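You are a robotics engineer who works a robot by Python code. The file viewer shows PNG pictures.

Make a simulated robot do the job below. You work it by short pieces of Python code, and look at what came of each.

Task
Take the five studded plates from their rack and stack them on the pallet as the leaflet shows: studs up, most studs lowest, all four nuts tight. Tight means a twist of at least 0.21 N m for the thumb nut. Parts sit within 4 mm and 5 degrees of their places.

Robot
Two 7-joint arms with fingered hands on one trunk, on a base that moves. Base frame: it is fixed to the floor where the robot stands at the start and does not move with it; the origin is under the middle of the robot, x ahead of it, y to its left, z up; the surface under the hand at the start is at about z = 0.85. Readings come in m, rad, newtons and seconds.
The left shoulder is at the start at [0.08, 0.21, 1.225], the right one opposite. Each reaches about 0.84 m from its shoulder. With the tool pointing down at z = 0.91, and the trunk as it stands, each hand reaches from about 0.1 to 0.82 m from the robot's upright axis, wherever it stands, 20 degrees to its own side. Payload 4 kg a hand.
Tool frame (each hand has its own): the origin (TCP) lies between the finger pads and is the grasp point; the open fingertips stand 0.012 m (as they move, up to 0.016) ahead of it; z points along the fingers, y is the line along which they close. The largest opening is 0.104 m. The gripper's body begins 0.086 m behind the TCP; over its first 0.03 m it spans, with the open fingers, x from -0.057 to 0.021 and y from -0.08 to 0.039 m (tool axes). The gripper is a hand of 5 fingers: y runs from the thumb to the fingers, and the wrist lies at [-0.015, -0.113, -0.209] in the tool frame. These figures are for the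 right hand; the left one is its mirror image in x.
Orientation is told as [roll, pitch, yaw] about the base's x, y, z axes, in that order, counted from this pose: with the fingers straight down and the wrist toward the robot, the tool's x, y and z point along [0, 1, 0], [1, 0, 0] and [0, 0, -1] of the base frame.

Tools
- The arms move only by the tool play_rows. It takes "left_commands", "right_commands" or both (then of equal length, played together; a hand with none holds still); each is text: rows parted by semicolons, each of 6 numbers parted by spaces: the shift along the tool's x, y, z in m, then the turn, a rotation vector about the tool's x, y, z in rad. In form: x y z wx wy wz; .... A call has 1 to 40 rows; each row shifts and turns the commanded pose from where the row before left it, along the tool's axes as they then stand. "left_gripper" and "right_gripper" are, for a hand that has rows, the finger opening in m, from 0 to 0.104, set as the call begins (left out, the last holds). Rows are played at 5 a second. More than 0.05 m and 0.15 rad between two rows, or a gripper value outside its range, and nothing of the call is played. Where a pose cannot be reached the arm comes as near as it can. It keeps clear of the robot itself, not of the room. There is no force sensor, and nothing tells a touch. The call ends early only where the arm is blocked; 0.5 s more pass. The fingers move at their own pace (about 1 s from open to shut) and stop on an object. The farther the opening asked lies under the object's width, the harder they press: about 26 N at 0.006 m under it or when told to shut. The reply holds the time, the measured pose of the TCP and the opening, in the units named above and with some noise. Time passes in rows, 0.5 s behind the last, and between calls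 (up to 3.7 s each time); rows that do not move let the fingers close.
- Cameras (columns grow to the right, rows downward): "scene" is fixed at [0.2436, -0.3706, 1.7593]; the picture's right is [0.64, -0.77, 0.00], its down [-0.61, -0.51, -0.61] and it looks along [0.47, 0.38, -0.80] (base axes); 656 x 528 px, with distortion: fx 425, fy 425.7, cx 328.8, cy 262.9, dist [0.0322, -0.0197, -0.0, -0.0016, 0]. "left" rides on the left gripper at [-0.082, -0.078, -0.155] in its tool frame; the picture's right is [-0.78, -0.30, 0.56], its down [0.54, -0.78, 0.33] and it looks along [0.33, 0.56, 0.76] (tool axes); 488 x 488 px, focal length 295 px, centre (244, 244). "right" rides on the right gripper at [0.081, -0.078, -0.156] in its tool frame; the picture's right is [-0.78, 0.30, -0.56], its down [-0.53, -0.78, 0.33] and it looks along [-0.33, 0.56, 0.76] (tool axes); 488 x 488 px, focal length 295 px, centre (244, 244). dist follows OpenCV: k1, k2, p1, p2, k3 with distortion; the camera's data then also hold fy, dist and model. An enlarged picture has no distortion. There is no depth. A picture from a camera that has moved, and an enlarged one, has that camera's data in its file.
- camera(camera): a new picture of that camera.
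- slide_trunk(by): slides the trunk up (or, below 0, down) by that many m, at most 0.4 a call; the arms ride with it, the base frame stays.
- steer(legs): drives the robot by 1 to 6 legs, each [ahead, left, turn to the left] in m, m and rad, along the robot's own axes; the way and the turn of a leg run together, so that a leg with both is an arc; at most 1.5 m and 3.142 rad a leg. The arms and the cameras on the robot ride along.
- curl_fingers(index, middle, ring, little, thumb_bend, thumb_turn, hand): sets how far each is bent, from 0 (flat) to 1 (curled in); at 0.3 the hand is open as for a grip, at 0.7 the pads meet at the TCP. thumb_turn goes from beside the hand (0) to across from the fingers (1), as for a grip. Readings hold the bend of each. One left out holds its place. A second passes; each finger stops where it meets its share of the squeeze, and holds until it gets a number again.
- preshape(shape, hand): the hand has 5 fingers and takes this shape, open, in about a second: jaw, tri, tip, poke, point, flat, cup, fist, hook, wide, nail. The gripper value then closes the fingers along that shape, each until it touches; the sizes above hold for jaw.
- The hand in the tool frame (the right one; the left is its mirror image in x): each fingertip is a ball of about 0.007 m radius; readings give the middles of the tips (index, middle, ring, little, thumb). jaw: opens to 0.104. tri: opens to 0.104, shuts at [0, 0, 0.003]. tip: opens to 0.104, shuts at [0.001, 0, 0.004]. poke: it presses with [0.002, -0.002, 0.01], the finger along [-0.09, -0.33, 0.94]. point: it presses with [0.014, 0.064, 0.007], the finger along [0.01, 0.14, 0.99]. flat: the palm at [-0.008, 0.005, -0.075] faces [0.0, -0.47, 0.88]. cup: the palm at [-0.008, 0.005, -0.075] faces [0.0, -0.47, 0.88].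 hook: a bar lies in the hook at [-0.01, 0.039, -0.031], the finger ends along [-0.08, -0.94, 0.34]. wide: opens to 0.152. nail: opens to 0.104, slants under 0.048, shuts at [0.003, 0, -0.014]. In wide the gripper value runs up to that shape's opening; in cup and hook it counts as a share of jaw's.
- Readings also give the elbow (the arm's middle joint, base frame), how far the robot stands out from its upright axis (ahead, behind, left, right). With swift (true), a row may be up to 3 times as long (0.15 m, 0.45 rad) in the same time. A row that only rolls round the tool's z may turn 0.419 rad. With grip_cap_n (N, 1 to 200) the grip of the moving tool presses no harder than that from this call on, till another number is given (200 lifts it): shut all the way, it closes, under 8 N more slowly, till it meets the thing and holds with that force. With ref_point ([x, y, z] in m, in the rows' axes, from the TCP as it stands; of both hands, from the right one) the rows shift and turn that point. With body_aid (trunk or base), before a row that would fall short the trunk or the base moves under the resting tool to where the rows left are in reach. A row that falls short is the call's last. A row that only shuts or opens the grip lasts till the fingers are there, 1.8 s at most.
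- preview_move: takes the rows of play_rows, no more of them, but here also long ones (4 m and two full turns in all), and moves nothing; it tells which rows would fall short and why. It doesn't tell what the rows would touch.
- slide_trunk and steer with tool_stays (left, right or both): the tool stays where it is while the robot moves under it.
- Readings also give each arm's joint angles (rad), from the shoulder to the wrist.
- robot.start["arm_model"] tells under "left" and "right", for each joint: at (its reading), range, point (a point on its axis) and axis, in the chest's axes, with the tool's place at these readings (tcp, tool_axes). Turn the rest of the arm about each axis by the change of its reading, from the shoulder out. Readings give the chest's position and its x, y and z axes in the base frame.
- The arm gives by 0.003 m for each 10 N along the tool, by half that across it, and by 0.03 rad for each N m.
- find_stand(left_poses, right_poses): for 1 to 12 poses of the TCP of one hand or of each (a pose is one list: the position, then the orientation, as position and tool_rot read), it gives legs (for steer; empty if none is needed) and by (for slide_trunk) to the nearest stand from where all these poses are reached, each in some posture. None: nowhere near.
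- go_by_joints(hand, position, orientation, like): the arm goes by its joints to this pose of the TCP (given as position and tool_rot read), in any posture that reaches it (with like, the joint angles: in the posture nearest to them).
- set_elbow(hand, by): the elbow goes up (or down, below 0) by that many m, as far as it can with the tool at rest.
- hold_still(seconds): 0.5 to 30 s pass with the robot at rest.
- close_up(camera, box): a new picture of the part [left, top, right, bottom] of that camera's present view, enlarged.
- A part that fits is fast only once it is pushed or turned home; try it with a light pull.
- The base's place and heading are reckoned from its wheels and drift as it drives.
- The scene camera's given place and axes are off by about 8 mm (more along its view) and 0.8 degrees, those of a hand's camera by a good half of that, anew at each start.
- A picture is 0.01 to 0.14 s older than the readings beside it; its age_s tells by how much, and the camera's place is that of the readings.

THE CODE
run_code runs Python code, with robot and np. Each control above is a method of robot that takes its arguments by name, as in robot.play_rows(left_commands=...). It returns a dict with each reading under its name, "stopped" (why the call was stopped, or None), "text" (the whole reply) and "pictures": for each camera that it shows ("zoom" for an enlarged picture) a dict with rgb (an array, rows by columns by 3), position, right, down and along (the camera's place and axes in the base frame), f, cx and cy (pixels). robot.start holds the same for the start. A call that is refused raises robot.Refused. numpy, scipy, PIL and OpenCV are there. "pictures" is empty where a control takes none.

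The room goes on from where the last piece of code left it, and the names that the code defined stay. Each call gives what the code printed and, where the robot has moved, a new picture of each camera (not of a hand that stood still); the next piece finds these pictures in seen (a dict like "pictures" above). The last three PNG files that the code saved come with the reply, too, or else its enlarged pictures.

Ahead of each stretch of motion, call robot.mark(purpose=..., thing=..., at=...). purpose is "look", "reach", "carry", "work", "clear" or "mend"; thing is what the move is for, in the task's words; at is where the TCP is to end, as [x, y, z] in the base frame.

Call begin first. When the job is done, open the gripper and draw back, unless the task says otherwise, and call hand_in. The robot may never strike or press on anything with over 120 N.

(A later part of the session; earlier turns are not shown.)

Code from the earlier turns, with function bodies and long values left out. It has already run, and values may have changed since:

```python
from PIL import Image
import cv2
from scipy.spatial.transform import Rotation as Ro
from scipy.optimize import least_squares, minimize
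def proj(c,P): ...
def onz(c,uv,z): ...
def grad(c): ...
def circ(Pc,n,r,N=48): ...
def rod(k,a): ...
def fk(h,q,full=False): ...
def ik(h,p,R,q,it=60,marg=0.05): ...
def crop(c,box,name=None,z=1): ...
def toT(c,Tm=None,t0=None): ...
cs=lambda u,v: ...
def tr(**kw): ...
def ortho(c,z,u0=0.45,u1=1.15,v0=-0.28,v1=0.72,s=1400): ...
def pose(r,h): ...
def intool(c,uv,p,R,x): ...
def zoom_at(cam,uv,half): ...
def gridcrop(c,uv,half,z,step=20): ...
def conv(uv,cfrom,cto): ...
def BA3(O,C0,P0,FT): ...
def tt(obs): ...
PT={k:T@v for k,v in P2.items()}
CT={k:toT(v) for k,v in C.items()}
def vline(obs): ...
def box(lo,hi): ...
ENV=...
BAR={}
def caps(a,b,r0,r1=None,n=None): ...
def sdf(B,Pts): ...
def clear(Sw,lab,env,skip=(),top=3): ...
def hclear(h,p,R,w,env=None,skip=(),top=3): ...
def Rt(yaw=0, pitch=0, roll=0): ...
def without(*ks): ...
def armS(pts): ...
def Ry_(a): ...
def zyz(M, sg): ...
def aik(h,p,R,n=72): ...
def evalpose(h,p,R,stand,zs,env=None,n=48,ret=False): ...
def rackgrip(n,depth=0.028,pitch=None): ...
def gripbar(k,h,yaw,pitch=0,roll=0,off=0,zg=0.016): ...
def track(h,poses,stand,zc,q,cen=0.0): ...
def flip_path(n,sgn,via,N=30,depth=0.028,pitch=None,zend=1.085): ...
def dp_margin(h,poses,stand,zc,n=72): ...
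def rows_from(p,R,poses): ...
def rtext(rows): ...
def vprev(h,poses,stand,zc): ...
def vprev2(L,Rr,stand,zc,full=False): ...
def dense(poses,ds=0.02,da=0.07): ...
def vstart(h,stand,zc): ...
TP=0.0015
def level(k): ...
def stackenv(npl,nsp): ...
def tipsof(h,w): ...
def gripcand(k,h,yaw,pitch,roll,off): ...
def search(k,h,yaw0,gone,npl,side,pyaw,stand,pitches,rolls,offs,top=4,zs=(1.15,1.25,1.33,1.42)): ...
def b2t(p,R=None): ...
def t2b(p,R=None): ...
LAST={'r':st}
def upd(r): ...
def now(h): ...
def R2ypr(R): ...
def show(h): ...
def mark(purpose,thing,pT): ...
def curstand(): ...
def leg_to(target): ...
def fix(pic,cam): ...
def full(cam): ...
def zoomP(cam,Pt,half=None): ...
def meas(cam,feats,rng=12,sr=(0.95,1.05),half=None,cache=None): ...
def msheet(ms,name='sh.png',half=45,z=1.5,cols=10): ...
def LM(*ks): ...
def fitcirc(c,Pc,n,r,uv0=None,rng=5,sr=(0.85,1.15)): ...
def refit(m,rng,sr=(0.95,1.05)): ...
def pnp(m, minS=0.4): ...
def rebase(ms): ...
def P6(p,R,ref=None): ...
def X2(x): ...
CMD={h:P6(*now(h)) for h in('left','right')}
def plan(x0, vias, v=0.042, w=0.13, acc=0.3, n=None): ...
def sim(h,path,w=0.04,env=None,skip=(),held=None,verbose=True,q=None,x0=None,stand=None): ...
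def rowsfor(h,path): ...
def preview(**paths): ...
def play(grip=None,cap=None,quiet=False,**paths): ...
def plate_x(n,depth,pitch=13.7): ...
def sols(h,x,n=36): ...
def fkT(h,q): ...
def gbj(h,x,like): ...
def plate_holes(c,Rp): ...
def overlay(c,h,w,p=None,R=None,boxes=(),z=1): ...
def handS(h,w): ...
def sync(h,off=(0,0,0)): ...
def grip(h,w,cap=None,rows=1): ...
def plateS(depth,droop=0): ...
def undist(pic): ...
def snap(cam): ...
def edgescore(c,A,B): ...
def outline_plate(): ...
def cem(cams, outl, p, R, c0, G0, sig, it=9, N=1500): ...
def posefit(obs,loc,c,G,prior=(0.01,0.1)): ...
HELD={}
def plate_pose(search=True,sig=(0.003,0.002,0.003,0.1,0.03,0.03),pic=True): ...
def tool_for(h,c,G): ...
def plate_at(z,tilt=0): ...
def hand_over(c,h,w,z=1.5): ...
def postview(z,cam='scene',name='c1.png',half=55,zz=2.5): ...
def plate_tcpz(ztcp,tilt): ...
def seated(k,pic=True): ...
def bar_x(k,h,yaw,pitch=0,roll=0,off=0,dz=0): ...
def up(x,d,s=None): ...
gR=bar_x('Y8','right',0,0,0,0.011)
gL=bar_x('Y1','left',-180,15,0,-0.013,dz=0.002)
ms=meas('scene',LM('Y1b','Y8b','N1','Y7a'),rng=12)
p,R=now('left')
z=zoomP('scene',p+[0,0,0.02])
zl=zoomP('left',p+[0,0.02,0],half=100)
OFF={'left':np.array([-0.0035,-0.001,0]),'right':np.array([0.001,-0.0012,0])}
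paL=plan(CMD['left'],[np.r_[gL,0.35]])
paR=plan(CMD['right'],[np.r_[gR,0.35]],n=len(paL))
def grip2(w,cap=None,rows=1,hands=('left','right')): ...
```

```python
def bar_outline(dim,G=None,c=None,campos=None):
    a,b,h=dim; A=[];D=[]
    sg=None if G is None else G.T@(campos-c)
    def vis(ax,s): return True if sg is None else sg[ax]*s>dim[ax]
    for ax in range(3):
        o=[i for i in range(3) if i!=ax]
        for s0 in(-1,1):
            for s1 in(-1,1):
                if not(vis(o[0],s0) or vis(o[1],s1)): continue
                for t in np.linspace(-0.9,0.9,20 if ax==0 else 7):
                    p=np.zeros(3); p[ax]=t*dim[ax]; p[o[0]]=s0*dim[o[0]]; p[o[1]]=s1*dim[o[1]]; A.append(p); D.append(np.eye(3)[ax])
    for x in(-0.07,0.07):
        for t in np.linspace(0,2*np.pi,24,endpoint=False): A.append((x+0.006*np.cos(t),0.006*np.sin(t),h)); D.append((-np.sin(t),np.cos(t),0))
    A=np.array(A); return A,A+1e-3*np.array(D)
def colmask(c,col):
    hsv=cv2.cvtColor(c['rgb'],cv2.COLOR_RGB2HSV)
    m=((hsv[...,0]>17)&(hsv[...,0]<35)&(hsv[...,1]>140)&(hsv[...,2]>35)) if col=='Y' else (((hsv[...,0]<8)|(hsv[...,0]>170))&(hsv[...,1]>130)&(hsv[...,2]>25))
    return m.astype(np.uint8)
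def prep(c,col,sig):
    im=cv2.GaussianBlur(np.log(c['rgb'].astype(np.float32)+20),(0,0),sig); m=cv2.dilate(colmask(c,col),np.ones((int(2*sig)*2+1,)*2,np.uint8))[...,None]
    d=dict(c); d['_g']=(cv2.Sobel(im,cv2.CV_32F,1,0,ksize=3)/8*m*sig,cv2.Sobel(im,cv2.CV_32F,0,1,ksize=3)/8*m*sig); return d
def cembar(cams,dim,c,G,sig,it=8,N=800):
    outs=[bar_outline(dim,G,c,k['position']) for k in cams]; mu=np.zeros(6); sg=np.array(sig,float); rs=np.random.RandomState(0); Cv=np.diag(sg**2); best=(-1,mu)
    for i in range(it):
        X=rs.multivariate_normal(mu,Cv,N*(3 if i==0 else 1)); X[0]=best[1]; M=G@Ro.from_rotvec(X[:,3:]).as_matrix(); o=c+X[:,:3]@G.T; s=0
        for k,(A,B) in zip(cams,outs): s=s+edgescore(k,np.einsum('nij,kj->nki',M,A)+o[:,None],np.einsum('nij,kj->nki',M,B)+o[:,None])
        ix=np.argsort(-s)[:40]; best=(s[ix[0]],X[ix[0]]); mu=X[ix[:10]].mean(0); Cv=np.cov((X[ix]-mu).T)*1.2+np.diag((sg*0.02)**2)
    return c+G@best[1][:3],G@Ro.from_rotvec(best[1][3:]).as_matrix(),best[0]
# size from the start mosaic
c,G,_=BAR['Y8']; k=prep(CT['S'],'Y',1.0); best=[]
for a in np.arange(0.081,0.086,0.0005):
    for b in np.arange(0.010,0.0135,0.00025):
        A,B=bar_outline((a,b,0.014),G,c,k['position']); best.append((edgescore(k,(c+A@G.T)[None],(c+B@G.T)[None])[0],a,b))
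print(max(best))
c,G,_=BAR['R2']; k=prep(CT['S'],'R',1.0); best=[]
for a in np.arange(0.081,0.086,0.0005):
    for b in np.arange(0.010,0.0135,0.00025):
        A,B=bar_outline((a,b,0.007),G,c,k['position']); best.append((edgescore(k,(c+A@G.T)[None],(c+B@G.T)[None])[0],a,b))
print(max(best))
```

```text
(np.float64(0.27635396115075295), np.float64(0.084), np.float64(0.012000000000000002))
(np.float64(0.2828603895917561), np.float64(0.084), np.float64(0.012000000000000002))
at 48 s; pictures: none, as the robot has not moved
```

```python
DIM={'Y':np.array([0.084,0.012,0.014]),'R':np.array([0.084,0.012,0.007])}
def zoombox(cam,pts,marg=12):
    c=full(cam); W,H=(656,528) if cam=='scene' else (488,488); uv=proj(c,pts); lo=np.clip(uv.min(0)-marg,0,[W,H]); hi=np.clip(uv.max(0)+marg,0,[W,H])
    half=min(max((hi[0]-lo[0])/2*H/W,(hi[1]-lo[1])/2,44 if cam=='scene' else 41),H/2)
    raw=zoom_at(cam,(lo+hi)/2,half); z=fix(raw,cam); z['raw']=raw; z['cam']=cam; return z
def corners(c,G,d): return np.array([[a,b,e] for a in(-1,1) for b in(-1,1) for e in(-1,1)])*d@G.T+c
def bar_pose(h,col,cams=None,sig=(0.002,0.002,0.002,0.08,0.04,0.04),name=None):
    p,R=now(h); p=p+OFF[h]; c0,G0=HELD[h]; c,G=p+R@c0,R@G0; dim=DIM[col]; zs=[]
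    for cam in cams or (h,'scene'):
        z=zoombox(cam,corners(c,G,dim),25 if cam==h else 14)
        if cam==h: z['position']=z['position']+OFF[h]
        zs.append(z)
    c,G,s=cembar([prep(z,col,3.0) for z in zs],dim,c,G,sig)
    c,G,s=cembar([prep(z,col,1.0) for z in zs],dim,c,G,np.array(sig)*0.15,it=7)
    HELD[h]=(R.T@(c-p),R.T@G)
    ims=[overlay(z,None,0,boxes=[(c,G,dim)])[:488] for z in zs]
    for im,z in zip(ims,zs):
        for x in(-.07,.07): cv2.polylines(im,[(proj(z,circ(c+G@[x,0,dim[2]],G[:,2],0.006))+.5).astype(np.int32)],True,(255,0,255),1)
    Image.fromarray(np.hstack(ims)).save(name or f'b{h}.png')
    print(h,'bar',c.round(4),'ypr',Ro.from_matrix(G).as_euler('ZYX',degrees=True).round(2),'in hand',(HELD[h][0]*1000).round(1),np.degrees(Ro.from_matrix(HELD[h][1]@np.diag([1,-1,-1])).as_rotvec()).round(2),round(s,3))
    return c,G
def take(h,k):
    p,R=now(h); p=p+OFF[h]; c,G,_=BAR[k]
    if G[:,0]@R[:,0]<0: G=G@np.diag([-1,-1,1])
    HELD[h]=(R.T@(c-p),R.T@G); ENV.pop(k,None)
take('left','Y1'); take('right','Y8')
bar_pose('left','Y'); bar_pose('right','Y');
```

```text
left bar [0.5246 0.5049 0.8596] ypr [-84.97  -3.42   3.37] in hand [12.6  1.9  9.4] [-11.59   2.68  -5.57] 0.375
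right bar [ 0.5134 -0.1018  0.865 ] ypr [88.24 -0.65 -3.6 ] in hand [-11.9  -2.8   2.4] [-3.56  0.71  1.76] 0.372
at 48 s; pictures: bleft.png, bright.png
```

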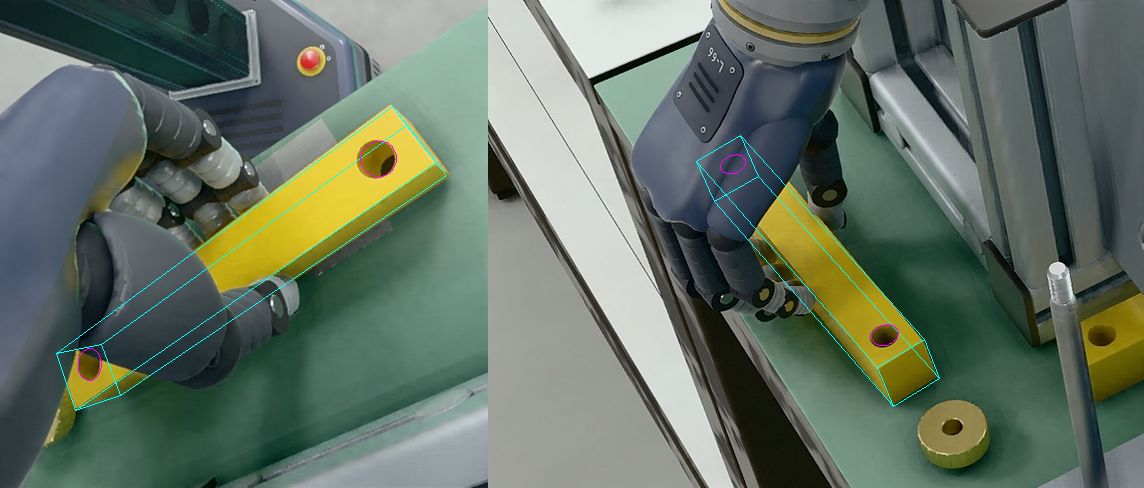

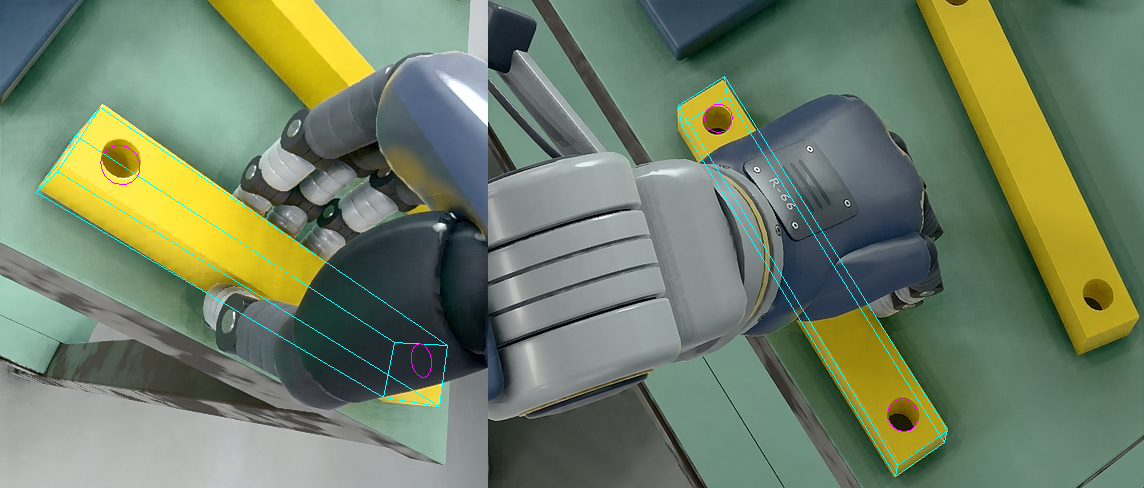

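```python
def body_spheres():
    out=[]
    for h in('left','right'):
        p,R=now(h); p=p+OFF[h]; S,lab=handS(h,max(LAST['r'][h+'_grip_width'],0)); Sw=S.copy(); Sw[:,:3]=p+S[:,:3]@R.T
        pf,Rf,pts=fkT(h,LAST['r'][h+'_joint angles']); out+= [Sw,armS(pts+(p-pf))*[1,1,1,0.9]]
    return np.vstack(out)
def hidden(c,Pts,Sp,marg=0.002):
    o=c['position']; d=Pts-o; L=np.linalg.norm(d,axis=1); d=d/L[:,None]; Sp=Sp[np.linalg.norm(Sp[:,:3]-o,axis=1)>0.05]
    v=Sp[:,:3]-o; t=d@v.T; perp2=(v**2).sum(1)[None]-t**2
    return ((perp2<(Sp[:,3]+marg)[None]**2)&(t>0)&(t<L[:,None]+0.004)).any(1)
def boxhidden(c,Pts,env):
    o=c['position']; out=np.zeros(len(Pts),bool)
    for k,B in env.items():
        oo=(o-B[0])@B[1]; dd=(Pts-o)@B[1]+1e-12; t1=(-B[2]-oo)/dd; t2=(B[2]-oo)/dd
        tn=np.minimum(t1,t2).max(1); tf=np.maximum(t1,t2).min(1); L=np.linalg.norm(dd,axis=1)
        out|=(tn<tf)&(tn>0)&(tn<1-0.004/L)
    return out
def edge_find(c,A,B,rng):
    gx,gy=grad(c); a=proj(c,A); t=proj(c,B)-a; t/=np.linalg.norm(t,axis=1,keepdims=True); n=np.stack([t[:,1],-t[:,0]],1)
    s=np.arange(-rng,rng+.01,0.25); g=0
    for o in(-1.5,0,1.5):
        q=a[:,None]+s[None,:,None]*n[:,None]+o*t[:,None]; mx=q[...,0].astype(np.float32); my=q[...,1].astype(np.float32)
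        g=g+cv2.remap(gx,mx,my,cv2.INTER_CUBIC)*n[:,None,0:1]+cv2.remap(gy,mx,my,cv2.INTER_CUBIC)*n[:,None,1:2]
    g=np.linalg.norm(g,axis=2)/3; i=(np.sqrt(g)*np.exp(-0.25*(s/rng)**2)).argmax(1); v=g[np.arange(len(a)),i]
    H,W=c['rgb'].shape[:2]; ok=(v>0.012)&(i>0)&(i<len(s)-1)&(a[:,0]>2)&(a[:,0]<W-3)&(a[:,1]>2)&(a[:,1]<H-3)
    return a+s[i,None]*n,n,ok
def rapid(cams,dim,c,G,sched=(10,7,5,3,2,2),nuis=0.0007):
    Sp=body_spheres(); ex=[np.zeros(3) for k in cams]; c00,G00=c,G
    for rng in sched:
        data=[]
        for k,e in zip(cams,ex):
            A,B=bar_outline(dim,G,c,k['position']); Aw=c+A@G.T+e; uv,n,ok=edge_find(k,Aw,c+B@G.T+e,rng)
            ok&=~hidden(k,Aw,Sp)&~boxhidden(k,Aw,{a:b for a,b in ENV.items() if a[:2] in('po','up','le') or a[0]=='P'}); data.append((A[ok],uv[ok],n[ok]))
        def res(x):
            M=G@Ro.from_rotvec(x[3:6]).as_matrix(); r=[]
            for i,(k,(A,uv,n)) in enumerate(zip(cams,data)):
                e=x[6+3*i:9+3*i]; r+=[((proj(k,c+x[:3]+A@M.T+e)-uv)*n).sum(1)/0.5]
            return np.concatenate(r)
        def res2(x):
            r=res(x); s=max(1,rng/2.5); r=np.sign(r)*s*np.sqrt(np.log1p((r/s)**2))*0.5
            return np.r_[r,(c+x[:3]-c00)/0.02,x[3:6]/0.2,np.concatenate([x[6+3*i:9+3*i]/(0.00005 if k['cam']=='scene' else nuis) for i,k in enumerate(cams)])]
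        s=least_squares(res2,np.r_[np.zeros(6),np.concatenate(ex)],x_scale=0.001); x=s.x; rr=res(x)*0.5
        c=c+x[:3]; G=G@Ro.from_rotvec(x[3:6]).as_matrix(); ex=list(x[6:].reshape(-1,3))
    sd=np.sqrt(np.diag(np.linalg.inv(s.jac.T@s.jac)))[:6]
    return c,G,ex,dict(n=[len(d[0]) for d in data],med=round(float(np.median(np.abs(rr))),2),out=int((np.abs(rr)>1).sum()),sd=np.r_[sd[:3]*1000,np.degrees(sd[3:])].round(2).tolist())
ROFF={'left':np.eye(3),'right':np.eye(3)}
STATIC=set(k for k in PT if k[0] in 'YRNF')-{'Y5a'}
def calib(h,nmax=6,rng=30,show_=False):
    c=full(h); Sp=body_spheres(); ks=[k for k in STATIC if k in('NL','FL','NR','FR') or k[:2] in ENV]
    Pts=np.array([PT[k] for k in ks]); uv=proj(c,Pts); dist=(Pts-c['position'])@c['along']
    ok=(dist>0.05)&(uv>14).all(1)&(uv<474).all(1)&~hidden(c,Pts,Sp,0.008)&((c['position'][2]-Pts[:,2])/np.linalg.norm(Pts-c['position'],axis=1)>0.3)
    ok&=~boxhidden(c,Pts+[0,0,0.001],{a:b for a,b in ENV.items() if a!='studs'})
    ks=[ks[i] for i in np.argsort(dist) if ok[i]][:nmax]
    if not ks: print(h,'no landmarks'); return
    p,R=now(h); m=meas(h,{k:(v[0]-OFF[h],v[1],v[2]) for k,v in LM(*ks).items()},rng=rng)
    m={k:o for k,o in m.items() if o['s']>0.42}
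    if not m: print(h,'no good landmarks'); return
    def res(x):
        Rr=Ro.from_rotvec(x[3:]).as_matrix()
        return np.r_[np.concatenate([(proj(o['c'],Rr.T@(PT[k]-p-x[:3])+p)-o['uv'])/0.7 for k,o in m.items()]),(x[:3]-OFF[h]*0.5)/[0.003,0.003,0.0015],x[3:]/0.004]
    s=least_squares(res,np.r_[OFF[h],0,0,0],loss='soft_l1',x_scale=0.001); OFF[h]=s.x[:3]; ROFF[h]=Ro.from_rotvec(s.x[3:]).as_matrix()
    print(h,'off',(s.x[:3]*1000).round(1),np.degrees(s.x[3:]).round(2),dict(zip(m,np.abs(res(s.x)[:-6]).reshape(-1,2).max(1).round(1).tolist())))
    if show_: msheet([m],half=50)
def true(h):
    p,R=now(h); return p+OFF[h],ROFF[h]@R
def truecam(z,h):
    p,R=now(h); z=dict(z); z['position']=p+OFF[h]+ROFF[h]@(z['position']-p)
    for k in('right','down','along'): z[k]=ROFF[h]@z[k]
    return z
def sync(h,off=None):
    CMD[h]=P6(*true(h),ref=CMD[h]); return CMD[h]
def bar_pose(h,col,cams=None,sig=(0.002,0.002,0.002,0.08,0.04,0.04),name=None,coarse=True,pic=True):
    p,R=true(h); c0,G0=HELD[h]; c,G=p+R@c0,R@G0; dim=DIM[col]; zs=[]
    for cam in cams or (h,'scene'):
        z=zoombox(cam,corners(c,G,dim),25 if cam==h else 14)
        zs.append(z if cam=='scene' else truecam(z,cam))
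    if coarse: c,G,s=cembar([prep(z,col,3.0) for z in zs],dim,c,G,sig)
    c,G,ex,info=rapid([prep(z,col,1.0) for z in zs],dim,c,G)
    HELD[h]=(R.T@(c-p),R.T@G); ims=[]
    for z,e in zip(zs,ex):
        im=(255*(z['rgb']/255.)**0.75).astype(np.uint8); A,B=bar_outline(dim,G,c,z['position'])
        for q in proj(z,c+e+A@G.T): cv2.circle(im,(int(round(q[0])),int(round(q[1]))),1,(255,0,255) if col=='Y' else (0,255,255),-1)
        ims.append(im[:488])
    if pic: Image.fromarray(np.hstack(ims)).save(name or f'b{h}.png')
    print(h,'bar',c.round(4),'ypr',Ro.from_matrix(G).as_euler('ZYX',degrees=True).round(2),'in hand',(HELD[h][0]*1000).round(1),np.degrees(Ro.from_matrix(HELD[h][1]@np.diag([1,-1,-1])).as_rotvec()).round(2),info,'ex',(np.array(ex)*1000).round(1).tolist())
    return c,G
calib('left'); calib('right')
bar_pose('left','Y',coarse=False); bar_pose('right','Y',coarse=False);
```

```text
left no landmarks
right off [ 0.3 -1.1 -0.3] [0.08 0.14 0.27] {'Y7a': 0.7, 'N3': 1.2, 'N4': 0.9, 'Y6a': 0.6, 'Y6b': 0.3}
left bar [0.5252 0.5058 0.8634] ypr [-85.65  -0.17   4.73] in hand [11.8  0.3  5.9] [-10.39  -0.48  -4.37] {'n': [82, 85], 'med': 0.24, 'out': 2, 'sd': [0.16, 0.53, 0.61, 0.24, 0.21, 0.08]} ex [[0.1, 0.2, 0.2], [-0.0, -0.0, -0.0]]
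right bar [ 0.5126 -0.1019  0.8639] ypr [88.58  0.01 -0.27] in hand [-12.   -2.9   3.2] [-0.35  0.03  1.67] {'n': [78, 115], 'med': 0.28, 'out': 19, 'sd': [0.17, 0.17, 0.76, 0.3, 0.23, 0.07]} ex [[1.6, 0.5, 0.7], [-0.0, -0.0, -0.0]]
at 48 s; pictures: bleft.png, bright.png
```

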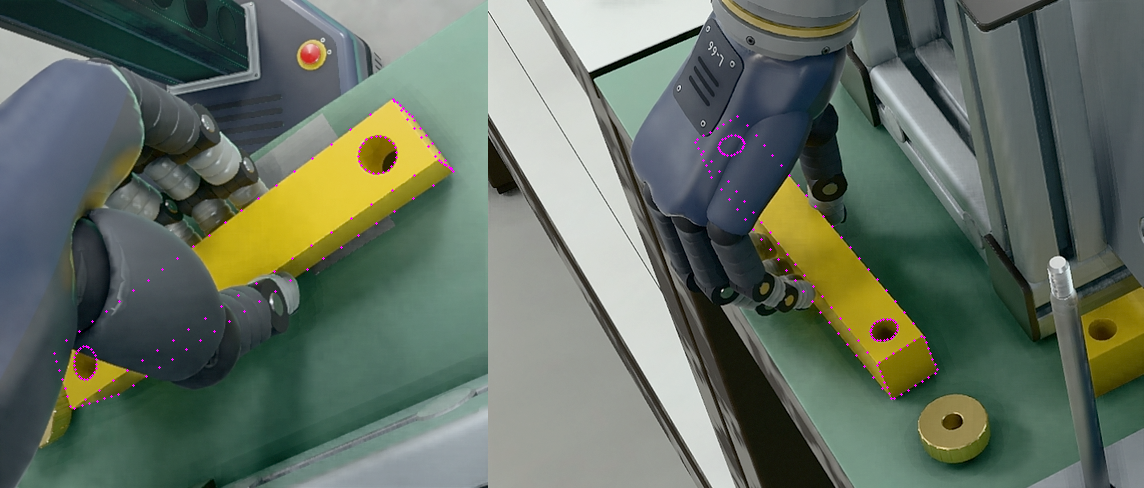

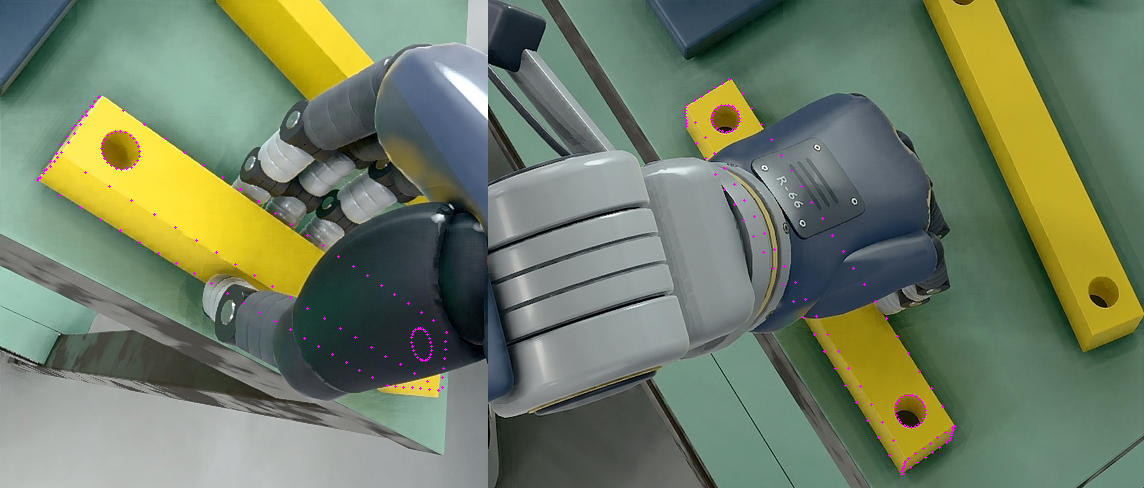

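```python
def barS(h,col):
    c0,G0=HELD[h]; d=DIM[col]; pts=np.array([(x,y,z) for x in np.linspace(-d[0]+.003,d[0]-.003,15) for y in(-.009,.009) for z in(-d[2]+.003,d[2]-.003)])
    return np.hstack([c0+pts@G0.T,np.full((len(pts),1),0.003)])
def bar_at(h,side,zbot,col='Y',yaw=None):
    a,b=(PT['NL'],PT['FL']) if side=='L' else (PT['NR'],PT['FR']); c=(a+b)/2; c[2]=zbot+DIM[col][2]
    yaw=(-90 if h=='left' else 90) if yaw is None else yaw
    G=np.eye(3) if yaw<0 else np.diag([-1.,-1,1])
    ref=CMD[h].copy(); ref[3]=yaw; c0,G0=HELD[h]; R=G@G0.T
    return P6(c-R@c0,R,ref=ref)
sync('left'); sync('right')
hL=bar_at('left','L',1.058); hR=bar_at('right','R',1.058); print(hL,hR)
x=CMD['left']; paL=plan(x,[up(x,0.025,0.5),[0.515,0.50,1.0,-178,16,0],[0.53,0.45,1.085,-160,16,0],[0.575,0.34,1.095,-115,13,0],np.r_[hL,0.7]])
x=CMD['right']; paR=plan(x,[up(x,0.025,0.5),[0.525,-0.10,1.0,20,0,0],[0.57,-0.05,1.085,60,0,0],np.r_[hR,0.7]],n=len(paL))
sim('left',paL,0.02,held=barS('left','Y'),skip=('table',)); sim('right',paR,0.02,held=barS('right','Y'),skip=('table',))
dL=bar_at('left','L',level(0)+TP); dR=bar_at('right','R',level(0)+TP)
print(hclear('left',*X2(dL),0.04,skip=('pl0','blkL')),hclear('right',*X2(dR),0.04,skip=('pl0','blkR')))
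preview(left=list(paL)+[dL],right=list(paR)+[dR])
```

```text
[  0.6185   0.2918   1.0778 -94.3852  10.3974   0.0794] [ 0.6182  0.044   1.0751 91.6688  0.352  -0.0242]
left 20 rows; ikerr 0.0002 margins [0.0, 0.31, 0.77, 0.41, 1.64, 0.0, 0.27] 
  q [-1.87, -0.68, 1.71, 1.92, 1.05, -1.59, -0.73] elbow [0.47 0.58 1.19] 
   [(0.0115, 'upL0', 'cam', 1), (0.0124, 'postFL', 'held', 20), (0.0125, 'postNL', 'held', 20), (0.0172, 'upR0', 'wrist', 1)]
right 20 rows; ikerr 0.0002 margins [0.28, 1.07, 0.69, 0.93, 1.19, 0.57, 1.59] 
  q [0.37, 1.09, -1.33, 1.1, 1.67, -1.44, -1.41] elbow [ 0.35 -0.15  1.28] 
   [(0.0123, 'postFR', 'held', 20), (0.0124, 'postNR', 'held', 20), (0.0261, 'pallet', 'held', 1), (0.0421, 'pl0', 'held', 2)]
[(0.0118, 'P4', 'wrist'), (0.0229, 'postFL', 'palm'), (0.0259, 'studs', 'middle')] [(0.0214, 'postFR', 'palm'), (0.0299, 'studs', 'middle'), (0.03, 'postNR', 'palm')]
preview: every row is in reach
at 48 s; pictures: scene
```

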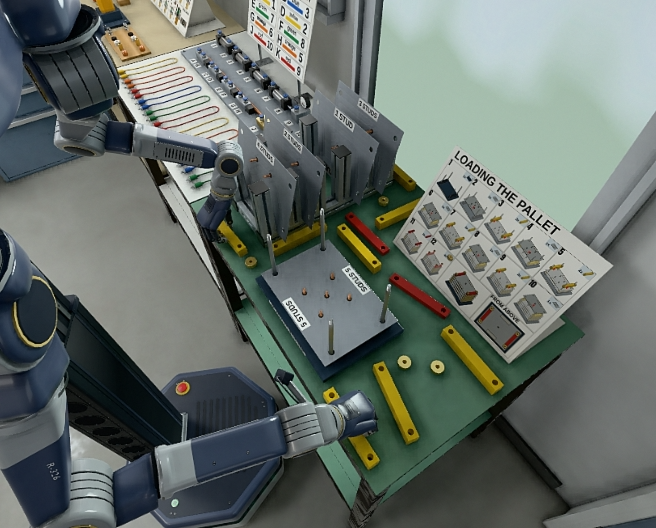

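```python
mark('carry','yellow spacers',hL); r=play(left=paL,right=paR)
OFF['left']*=0.3
calib('left',show_=True); calib('right')
cL,GL=bar_pose('left','Y'); cR,GR=bar_pose('right','Y')
def holeerr(c,G,side,col='Y'):
    e=[c+G@[x,0,-DIM[col][2]] for x in(-.07,.07)]; e.sort(key=lambda p:p[0])
    print(side,'hole bottoms - post tips mm',((e[0]-PT['N'+side])*1000).round(1),((e[1]-PT['F'+side])*1000).round(1))
holeerr(cL,GL,'L'); holeerr(cR,GR,'R')
```

```text
["left joints allow a turn about the tool's z of: [0.0, -4.887]", "right joints allow a turn about the tool's z of: [4.014, -1.745]"]
left t 52.5 [0.621  0.292  1.0787] [-94.73  10.43   0.  ] w 0.0169 q [-1.84, -0.76, 1.65, 1.93, 1.11, -1.53, -0.7] elbow [0.48 0.59 1.2 ]
   err mm [2.4 0.2 0.9] deg [ 0.04  0.08 -0.35]
right t 52.5 [0.6183 0.0448 1.0773] [91.07  0.34  0.11] w 0.0137 q [0.37, 1.09, -1.31, 1.12, 1.66, -1.44, -1.39] elbow [ 0.34 -0.16  1.28]
   err mm [0.  0.8 2.2] deg [ 0.    0.14 -0.59]
left off [-1.7 -2.9  0.5] [ 0.01 -0.09  0.23] {'N1': 0.6, 'NR': 0.4, 'Y2a': 0.9, 'FR': 0.6, 'Y3a': 0.2}
right off [0.5 1.6 4. ] [-0.59  0.75  0.22] {'Y7a': 1.3, 'N3': 3.0, 'NL': 4.3, 'R2b': 1.4, 'N1': 15.8}
left bar [0.6329 0.2936 1.0728] ypr [ 0.34 -0.41  1.62] in hand [13.3 -4.3  7.3] [-8.8  -0.19 -4.86] {'n': [85, 101], 'med': 0.28, 'out': 13, 'sd': [0.17, 0.37, 0.41, 0.36, 0.09, 0.06]} ex [[-0.0, -0.6, -0.0], [0.0, 0.0, 0.0]]
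right bar [0.6318 0.0414 1.071 ] ypr [175.68  -0.89   0.33] in hand [-13.1  -5.1  10.2] [-0.67  0.07  5.61] {'n': [78, 55], 'med': 0.28, 'out': 23, 'sd': [0.29, 0.53, 0.99, 0.35, 0.24, 0.19]} ex [[0.9, 4.0, 2.3], [-0.0, -0.0, -0.0]]
L hole bottoms - post tips mm [ 2.7  1.8 12.2] [ 2.6  2.7 13.1]
R hole bottoms - post tips mm [ 1.5  5.2 12. ] [ 1.  -5.4  9.7]
at 52 s; pictures: scene, right, left, sh.png, bleft.png, bright.png
```

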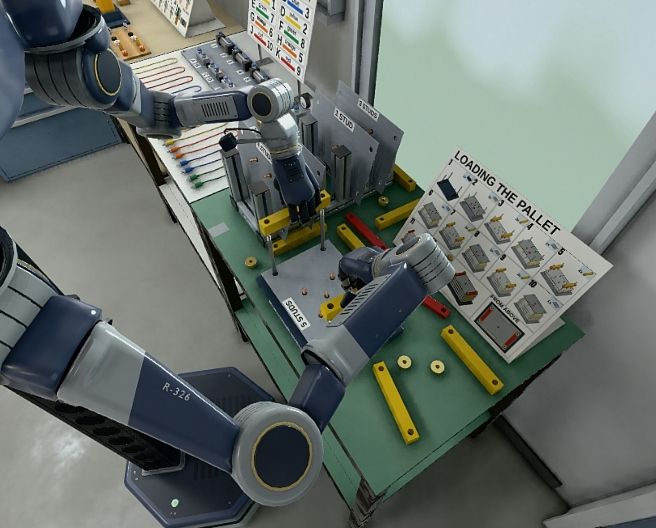

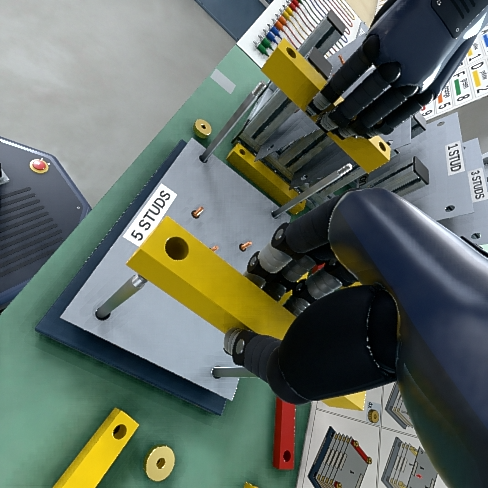

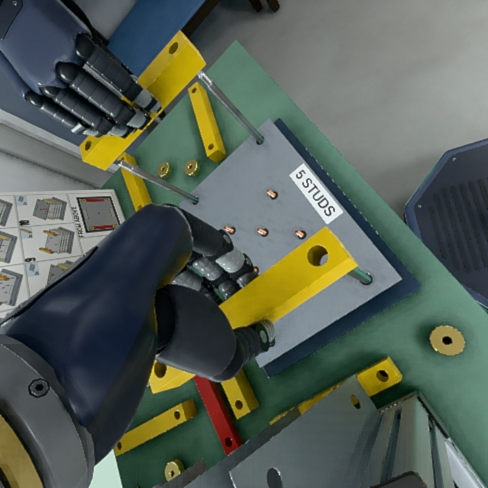

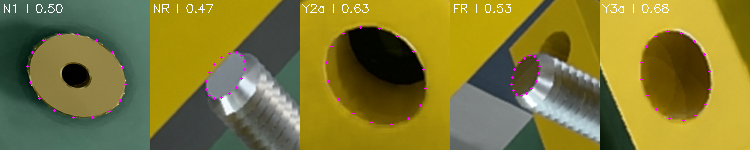

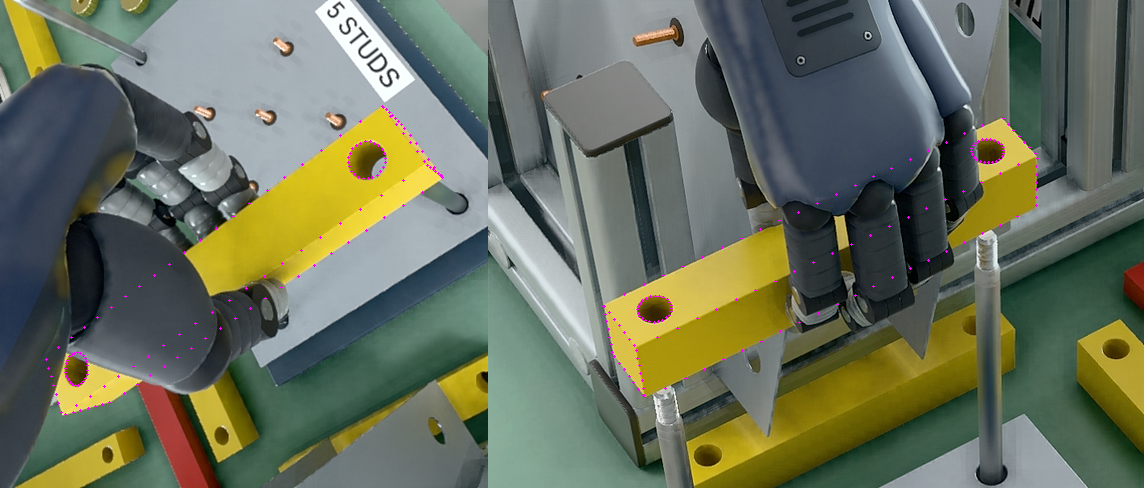

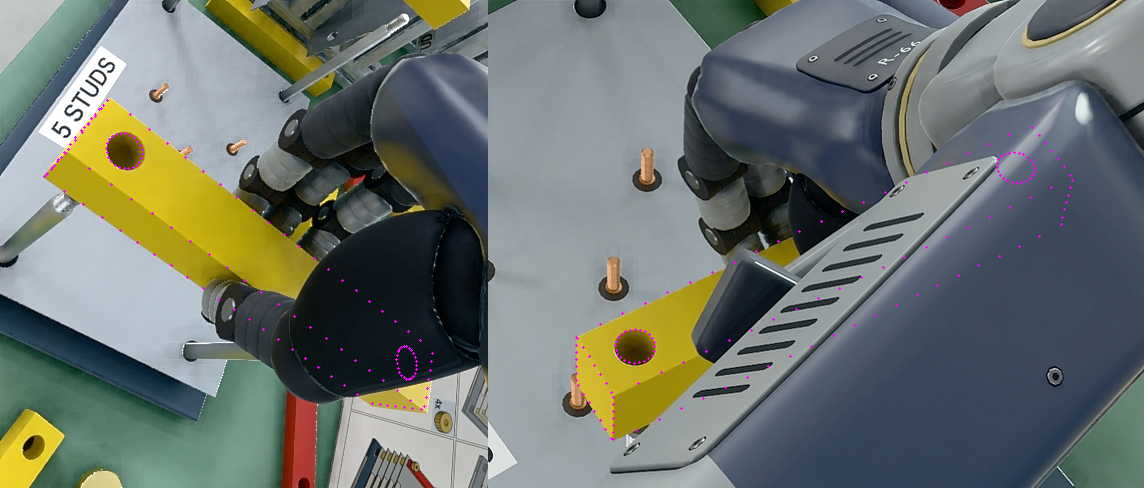

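```python
print(r['right_fingertips'],r['right_bend'],r['left_fingertips'])
OFF['right']=np.array([0.0003,-0.001,0]); ROFF['right']=np.eye(3)
calib('right',rng=45,show_=True,nmax=8)
cR,GR=bar_pose('right','Y',cams=('right','scene','left')); holeerr(cR,GR,'R')
```

```text
[[0.005, 0.0154, 0.0039], [-0.0102, 0.0138, 0.0036], [-0.0273, 0.0121, 0.0006], [-0.0421, 0.0095, -0.0124], [0.0013, -0.0185, 0.0028]] [0.64, 0.65, 0.66, 0.7, 0.62, 1.0] [[-0.005, 0.0174, 0.0039], [0.0116, 0.0161, 0.0032], [0.0284, 0.014, 0.0], [0.0431, 0.0135, -0.0119], [-0.0018, -0.0166, 0.0027]]
right off [-0.3  0.3  0.2] [-0.27  0.18  0.2 ] {'Y7a': 1.8, 'N3': 0.5, 'NL': 21.4, 'R2b': 1.4, 'N1': 1.7, 'Y2a': 2.6}
right bar [0.6316 0.0409 1.0711] ypr [175.6   -1.13  -0.01] in hand [-13.5  -4.5   6.4] [-0.69  0.86  5.67] {'n': [79, 54, 128], 'med': 0.25, 'out': 20, 'sd': [0.18, 0.3, 0.5, 0.26, 0.07, 0.1]} ex [[0.2, 2.0, 0.6], [-0.0, -0.0, -0.0], [-0.1, -0.7, 0.1]]
R hole bottoms - post tips mm [ 1.2  4.9 12.3] [ 0.7 -5.9  9.5]
at 52 s; pictures: sh.png, bright.png
```

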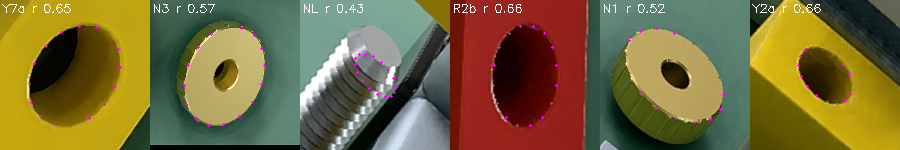

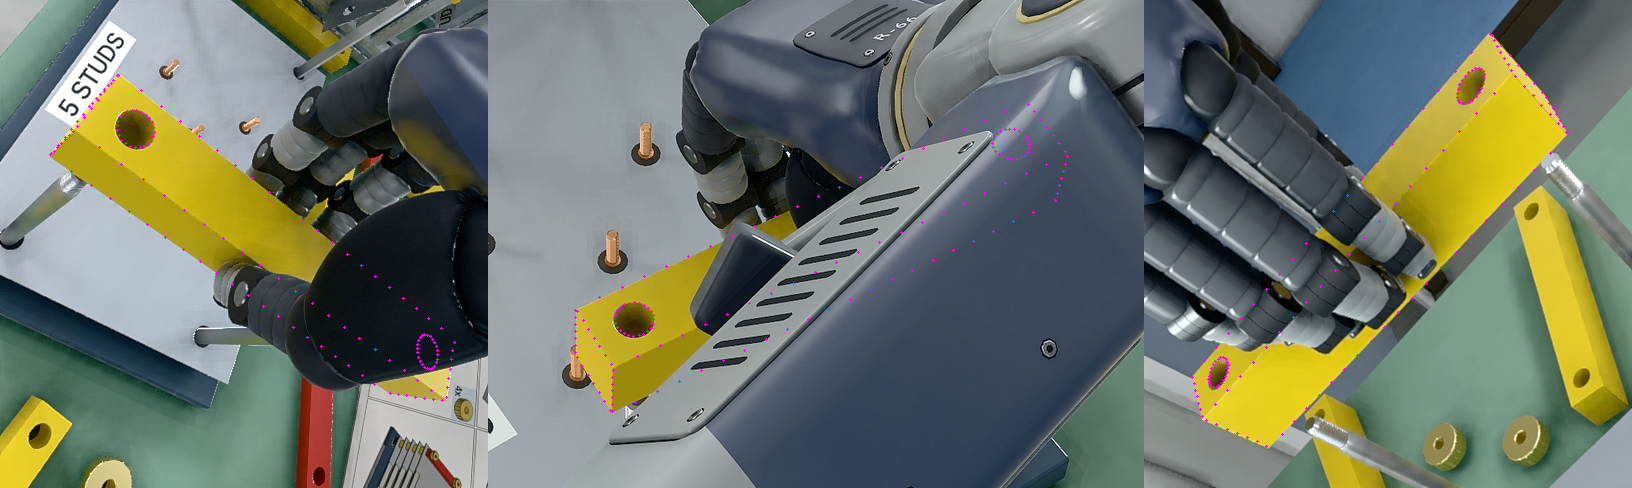

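```python
sync('left'); sync('right')
hL=bar_at('left','L',1.0505); hR=bar_at('right','R',1.0505); print(hL,hR)
paL=plan(CMD['left'],[np.r_[hL,0.3]]); paR=plan(CMD['right'],[np.r_[hR,0.3]])
mark('carry','yellow spacers',hL); r=play(left=paL,right=paR)
STATIC-={'NL'}
calib('left'); calib('right')
STATIC|={'NL'}
cL,GL=bar_pose('left','Y',cams=('left','scene','right'),coarse=False); cR,GR=bar_pose('right','Y',cams=('right','scene','left'),coarse=False); holeerr(cL,GL,'L'); holeerr(cR,GR,'R')
```

```text
[  0.6167   0.2875   1.0711 -94.8581   8.7978  -0.1821] [ 0.6164  0.0446  1.0707 95.672   0.7302 -0.829 ]
["left joints allow a turn about the tool's z of: [0.0, -4.887]", "right joints allow a turn about the tool's z of: [2.967, -1.745]"]
left t 53.4 [0.6171 0.2905 1.069 ] [-94.84   8.94  -0.4 ] w 0.0165 q [-1.8, -0.73, 1.62, 1.92, 1.1, -1.5, -0.74] elbow [0.46 0.6  1.2 ]
   err mm [ 0.4  3.  -2.1] deg [0.16 0.2  0.01]
right t 53.4 [0.617  0.0438 1.0694] [95.72  0.4  -1.03] w 0.0137 q [0.35, 1.08, -1.31, 1.09, 1.66, -1.46, -1.48] elbow [ 0.35 -0.15  1.27]
   err mm [ 0.6 -0.8 -1.3] deg [ 0.35 -0.17  0.06]
left off [-2.7  2.8  3. ] [-1.39 -0.32  0.16] {'N1': 0.3, 'Y2a': 4.2, 'NR': 0.3, 'FR': 1.2, 'Y3a': 2.1, 'R1a': 3.0}
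right off [-1.6 -0.2 -0.7] [-0.02 -0.1   0.2 ] {'Y7a': 0.8, 'N3': 0.1, 'R2b': 1.0, 'N1': 0.1, 'Y2a': 0.8}
left bar [0.6297 0.2966 1.0644] ypr [-1.07  0.38 -0.18] in hand [14.9 -3.5  8.1] [-7.78 -0.65 -3.58] {'n': [87, 50, 89], 'med': 0.38, 'out': 39, 'sd': [0.21, 0.37, 0.4, 0.35, 0.06, 0.07]} ex [[-0.4, -1.1, 0.4], [-0.0, 0.0, 0.0], [0.5, -1.2, -2.2]]
right bar [0.6301 0.0415 1.0648] ypr [-179.79    0.34   -1.05] in hand [-14.3  -3.6   4.2] [-1.41  0.76  5.72] {'n': [80, 52, 79], 'med': 0.48, 'out': 32, 'sd': [0.18, 0.27, 0.52, 0.32, 0.08, 0.12]} ex [[0.1, 0.3, -0.2], [0.0, 0.0, 0.0], [-1.2, -0.3, -0.0]]
L hole bottoms - post tips mm [-0.7  6.2  4.8] [-0.8  3.6  3.7]
R hole bottoms - post tips mm [-0.1  0.1  4.2] [-0.2  0.6  5. ]
at 53 s; pictures: scene, right, left, bleft.png, bright.png
```

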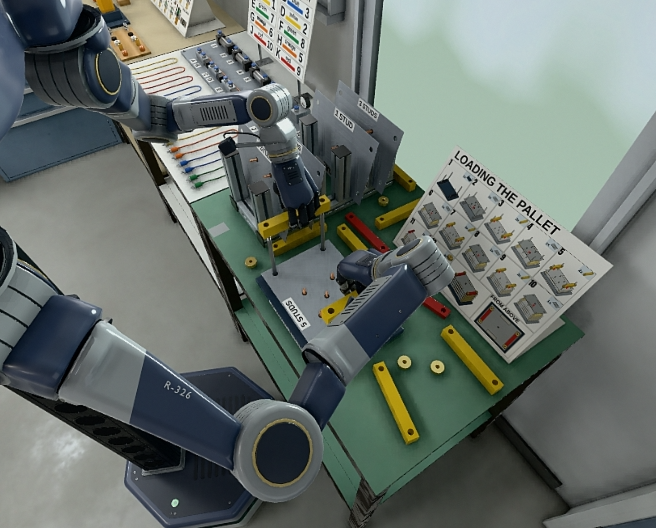

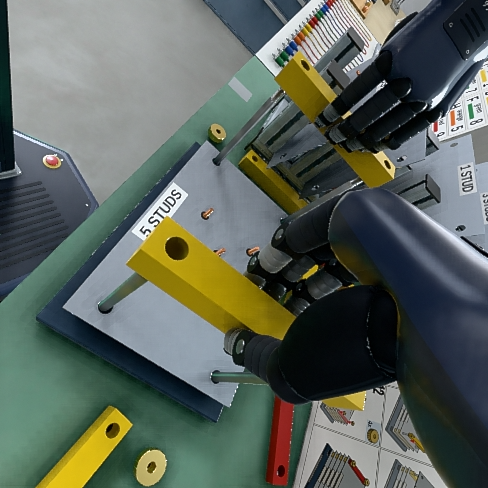

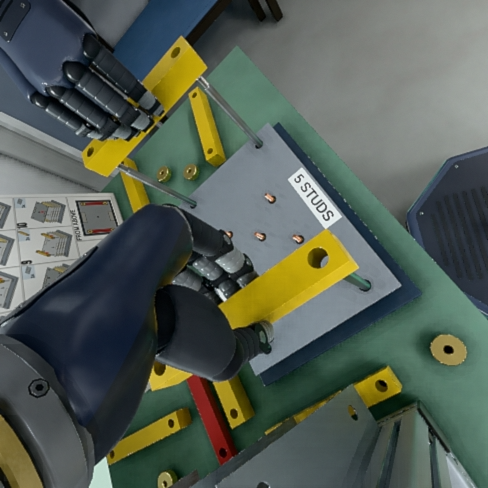

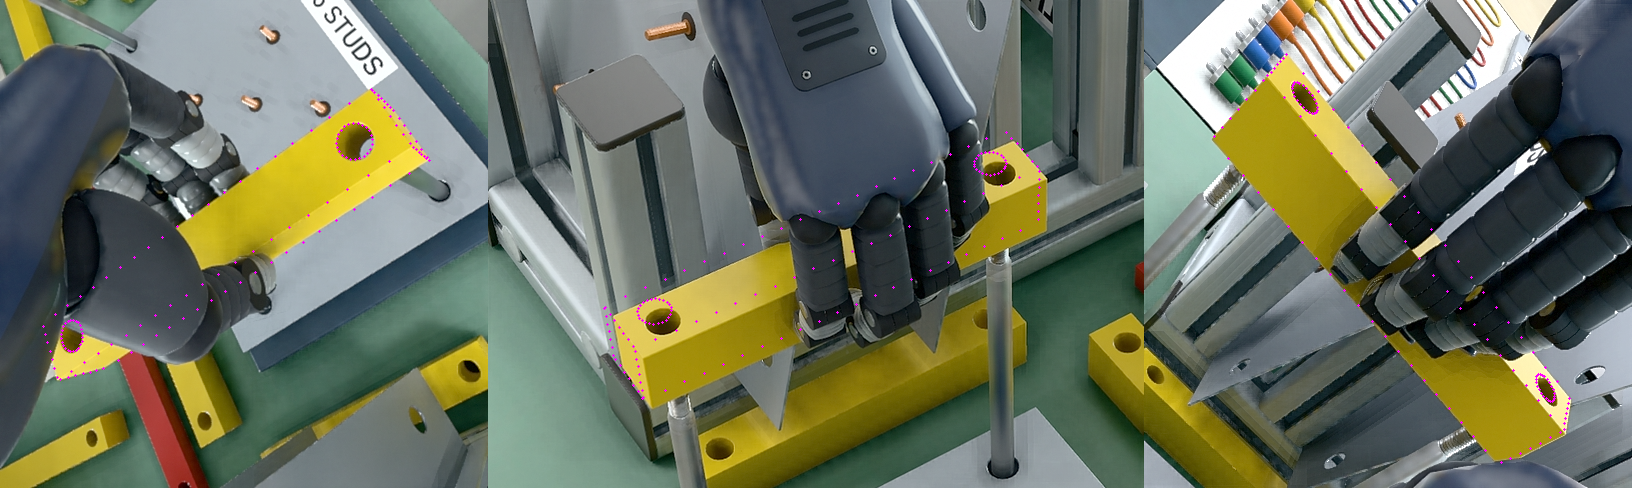

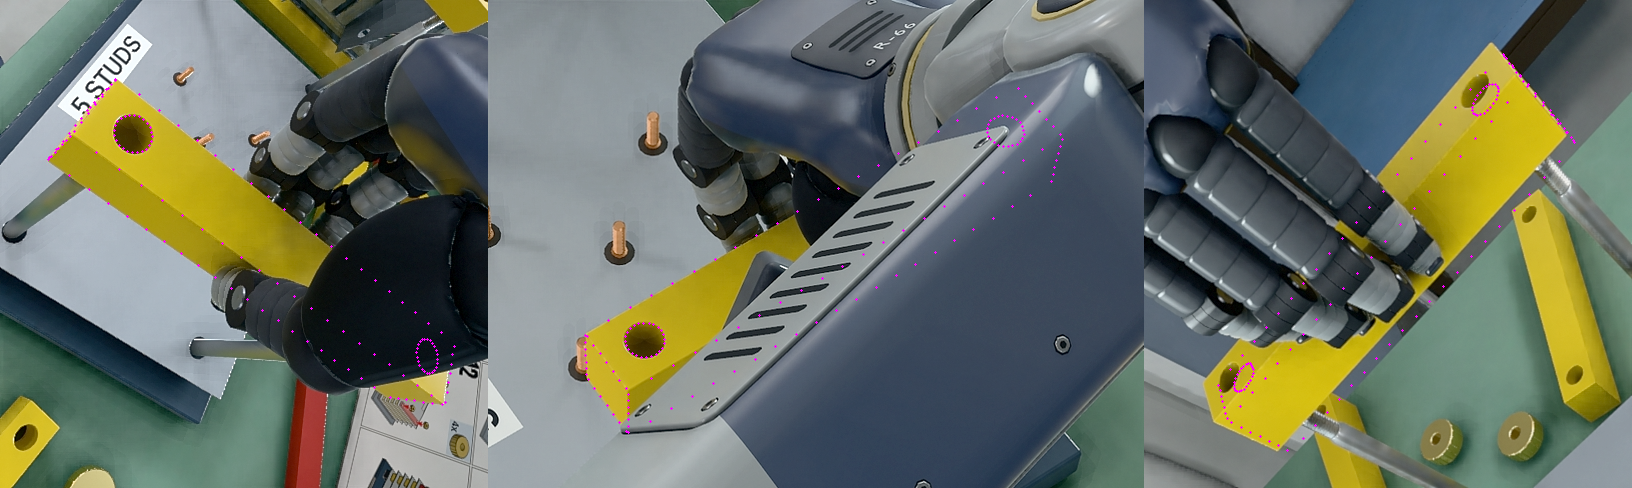

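```python
def calib(h,nmax=6,rng=40,show_=False):
    c=full(h); Sp=body_spheres(); ks=[k for k in STATIC if k[:2] in ENV]
    Pts=np.array([PT[k] for k in ks]); uv=proj(c,Pts); dist=(Pts-c['position'])@c['along']
    ok=(dist>0.05)&(uv>12).all(1)&(uv<476).all(1)&~hidden(c,Pts,Sp,0.006)&((c['position'][2]-Pts[:,2])/np.linalg.norm(Pts-c['position'],axis=1)>0.3)
    env={a:b for a,b in ENV.items() if a!='studs'}
    for hh,(c0,G0) in HELD.items():
        if HOLD.get(hh): p,R=now(hh); env['held'+hh]=(p+R@c0,R@G0,HOLD[hh]+np.zeros(3)+0.003)
    ok&=~boxhidden(c,Pts+[0,0,0.001],env)
    ks=[ks[i] for i in np.argsort(dist) if ok[i]][:nmax]
    if not ks: print(h,'no landmarks'); return
    p,R=now(h); m=meas(h,LM(*ks),rng=rng); m={k:o for k,o in m.items() if o['s']>0.45}
    if not m: print(h,'no good landmarks'); return
    def res(x):
        Rr=Ro.from_rotvec(x[3:]).as_matrix()
        return np.r_[np.concatenate([(proj(o['c'],Rr.T@(PT[k]-p-x[:3])+p)-o['uv'])/0.8 for k,o in m.items()]),x[:3]/[0.003,0.003,0.0012],x[3:]/0.003]
    while True:
        s=least_squares(res,np.zeros(6),x_scale=0.001); e=np.abs(res(s.x)[:-6]).reshape(-1,2).max(1)
        if e.max()<3 or len(m)<=2: break
        m.pop(list(m)[e.argmax()])
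    OFF[h]=s.x[:3]; ROFF[h]=Ro.from_rotvec(s.x[3:]).as_matrix()
    print(h,'off',(s.x[:3]*1000).round(1),np.degrees(s.x[3:]).round(2),dict(zip(m,e.round(1).tolist())))
    if show_: msheet([m],half=50)
HOLD={'left':list(DIM['Y']),'right':list(DIM['Y'])}
calib('left'); calib('right')
HELD['left']=(np.array([13.3,-4.3,7.3])/1000,Ro.from_rotvec(np.radians([-8.8,-0.19,-4.86])).as_matrix()@np.diag([1,-1,-1]))
cL,GL=bar_pose('left','Y',cams=('left','scene','right'),coarse=False,pic=False); cR,GR=bar_pose('right','Y',cams=('right','scene','left'),coarse=False,pic=False); holeerr(cL,GL,'L'); holeerr(cR,GR,'R')
```

```text
left off [-1.7 -2.2  1.7] [ 0.04 -0.12  0.25] {'N1': 0.5, 'Y2a': 0.7, 'Y3a': 0.2, 'R1a': 0.3, 'Y4a': 0.9, 'Y7a': 0.4}
right off [-1.5 -0.1 -0.6] [-0.06 -0.07  0.2 ] {'Y7a': 0.7, 'N3': 0.2, 'R2b': 0.9, 'N1': 0.1, 'Y2a': 0.7}
left bar [0.63   0.2915 1.0636] ypr [-0.92  0.58  0.08] in hand [14.3 -3.2  7.6] [-8.93 -0.59 -3.64] {'n': [83, 106, 108], 'med': 0.26, 'out': 23, 'sd': [0.15, 0.3, 0.34, 0.26, 0.05, 0.07]} ex [[0.2, -0.9, 0.0], [-0.0, 0.0, -0.0], [0.1, 0.2, -0.0]]
right bar [0.6302 0.0413 1.0642] ypr [-179.92    0.01   -0.3 ] in hand [-14.3  -3.9   4.9] [-0.71  1.09  5.84] {'n': [78, 52, 129], 'med': 0.27, 'out': 38, 'sd': [0.18, 0.3, 0.51, 0.27, 0.07, 0.12]} ex [[-0.0, 0.6, -0.3], [0.0, 0.0, 0.0], [-0.0, -0.8, 0.2]]
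L hole bottoms - post tips mm [-0.4  0.9  4.3] [-0.5 -1.3  2.8]
R hole bottoms - post tips mm [-0.1 -0.1  4.1] [-0.1  0.   4. ]
at 53 s; pictures: 327_zoom.png, 328_zoom.png, 329_zoom.png
```

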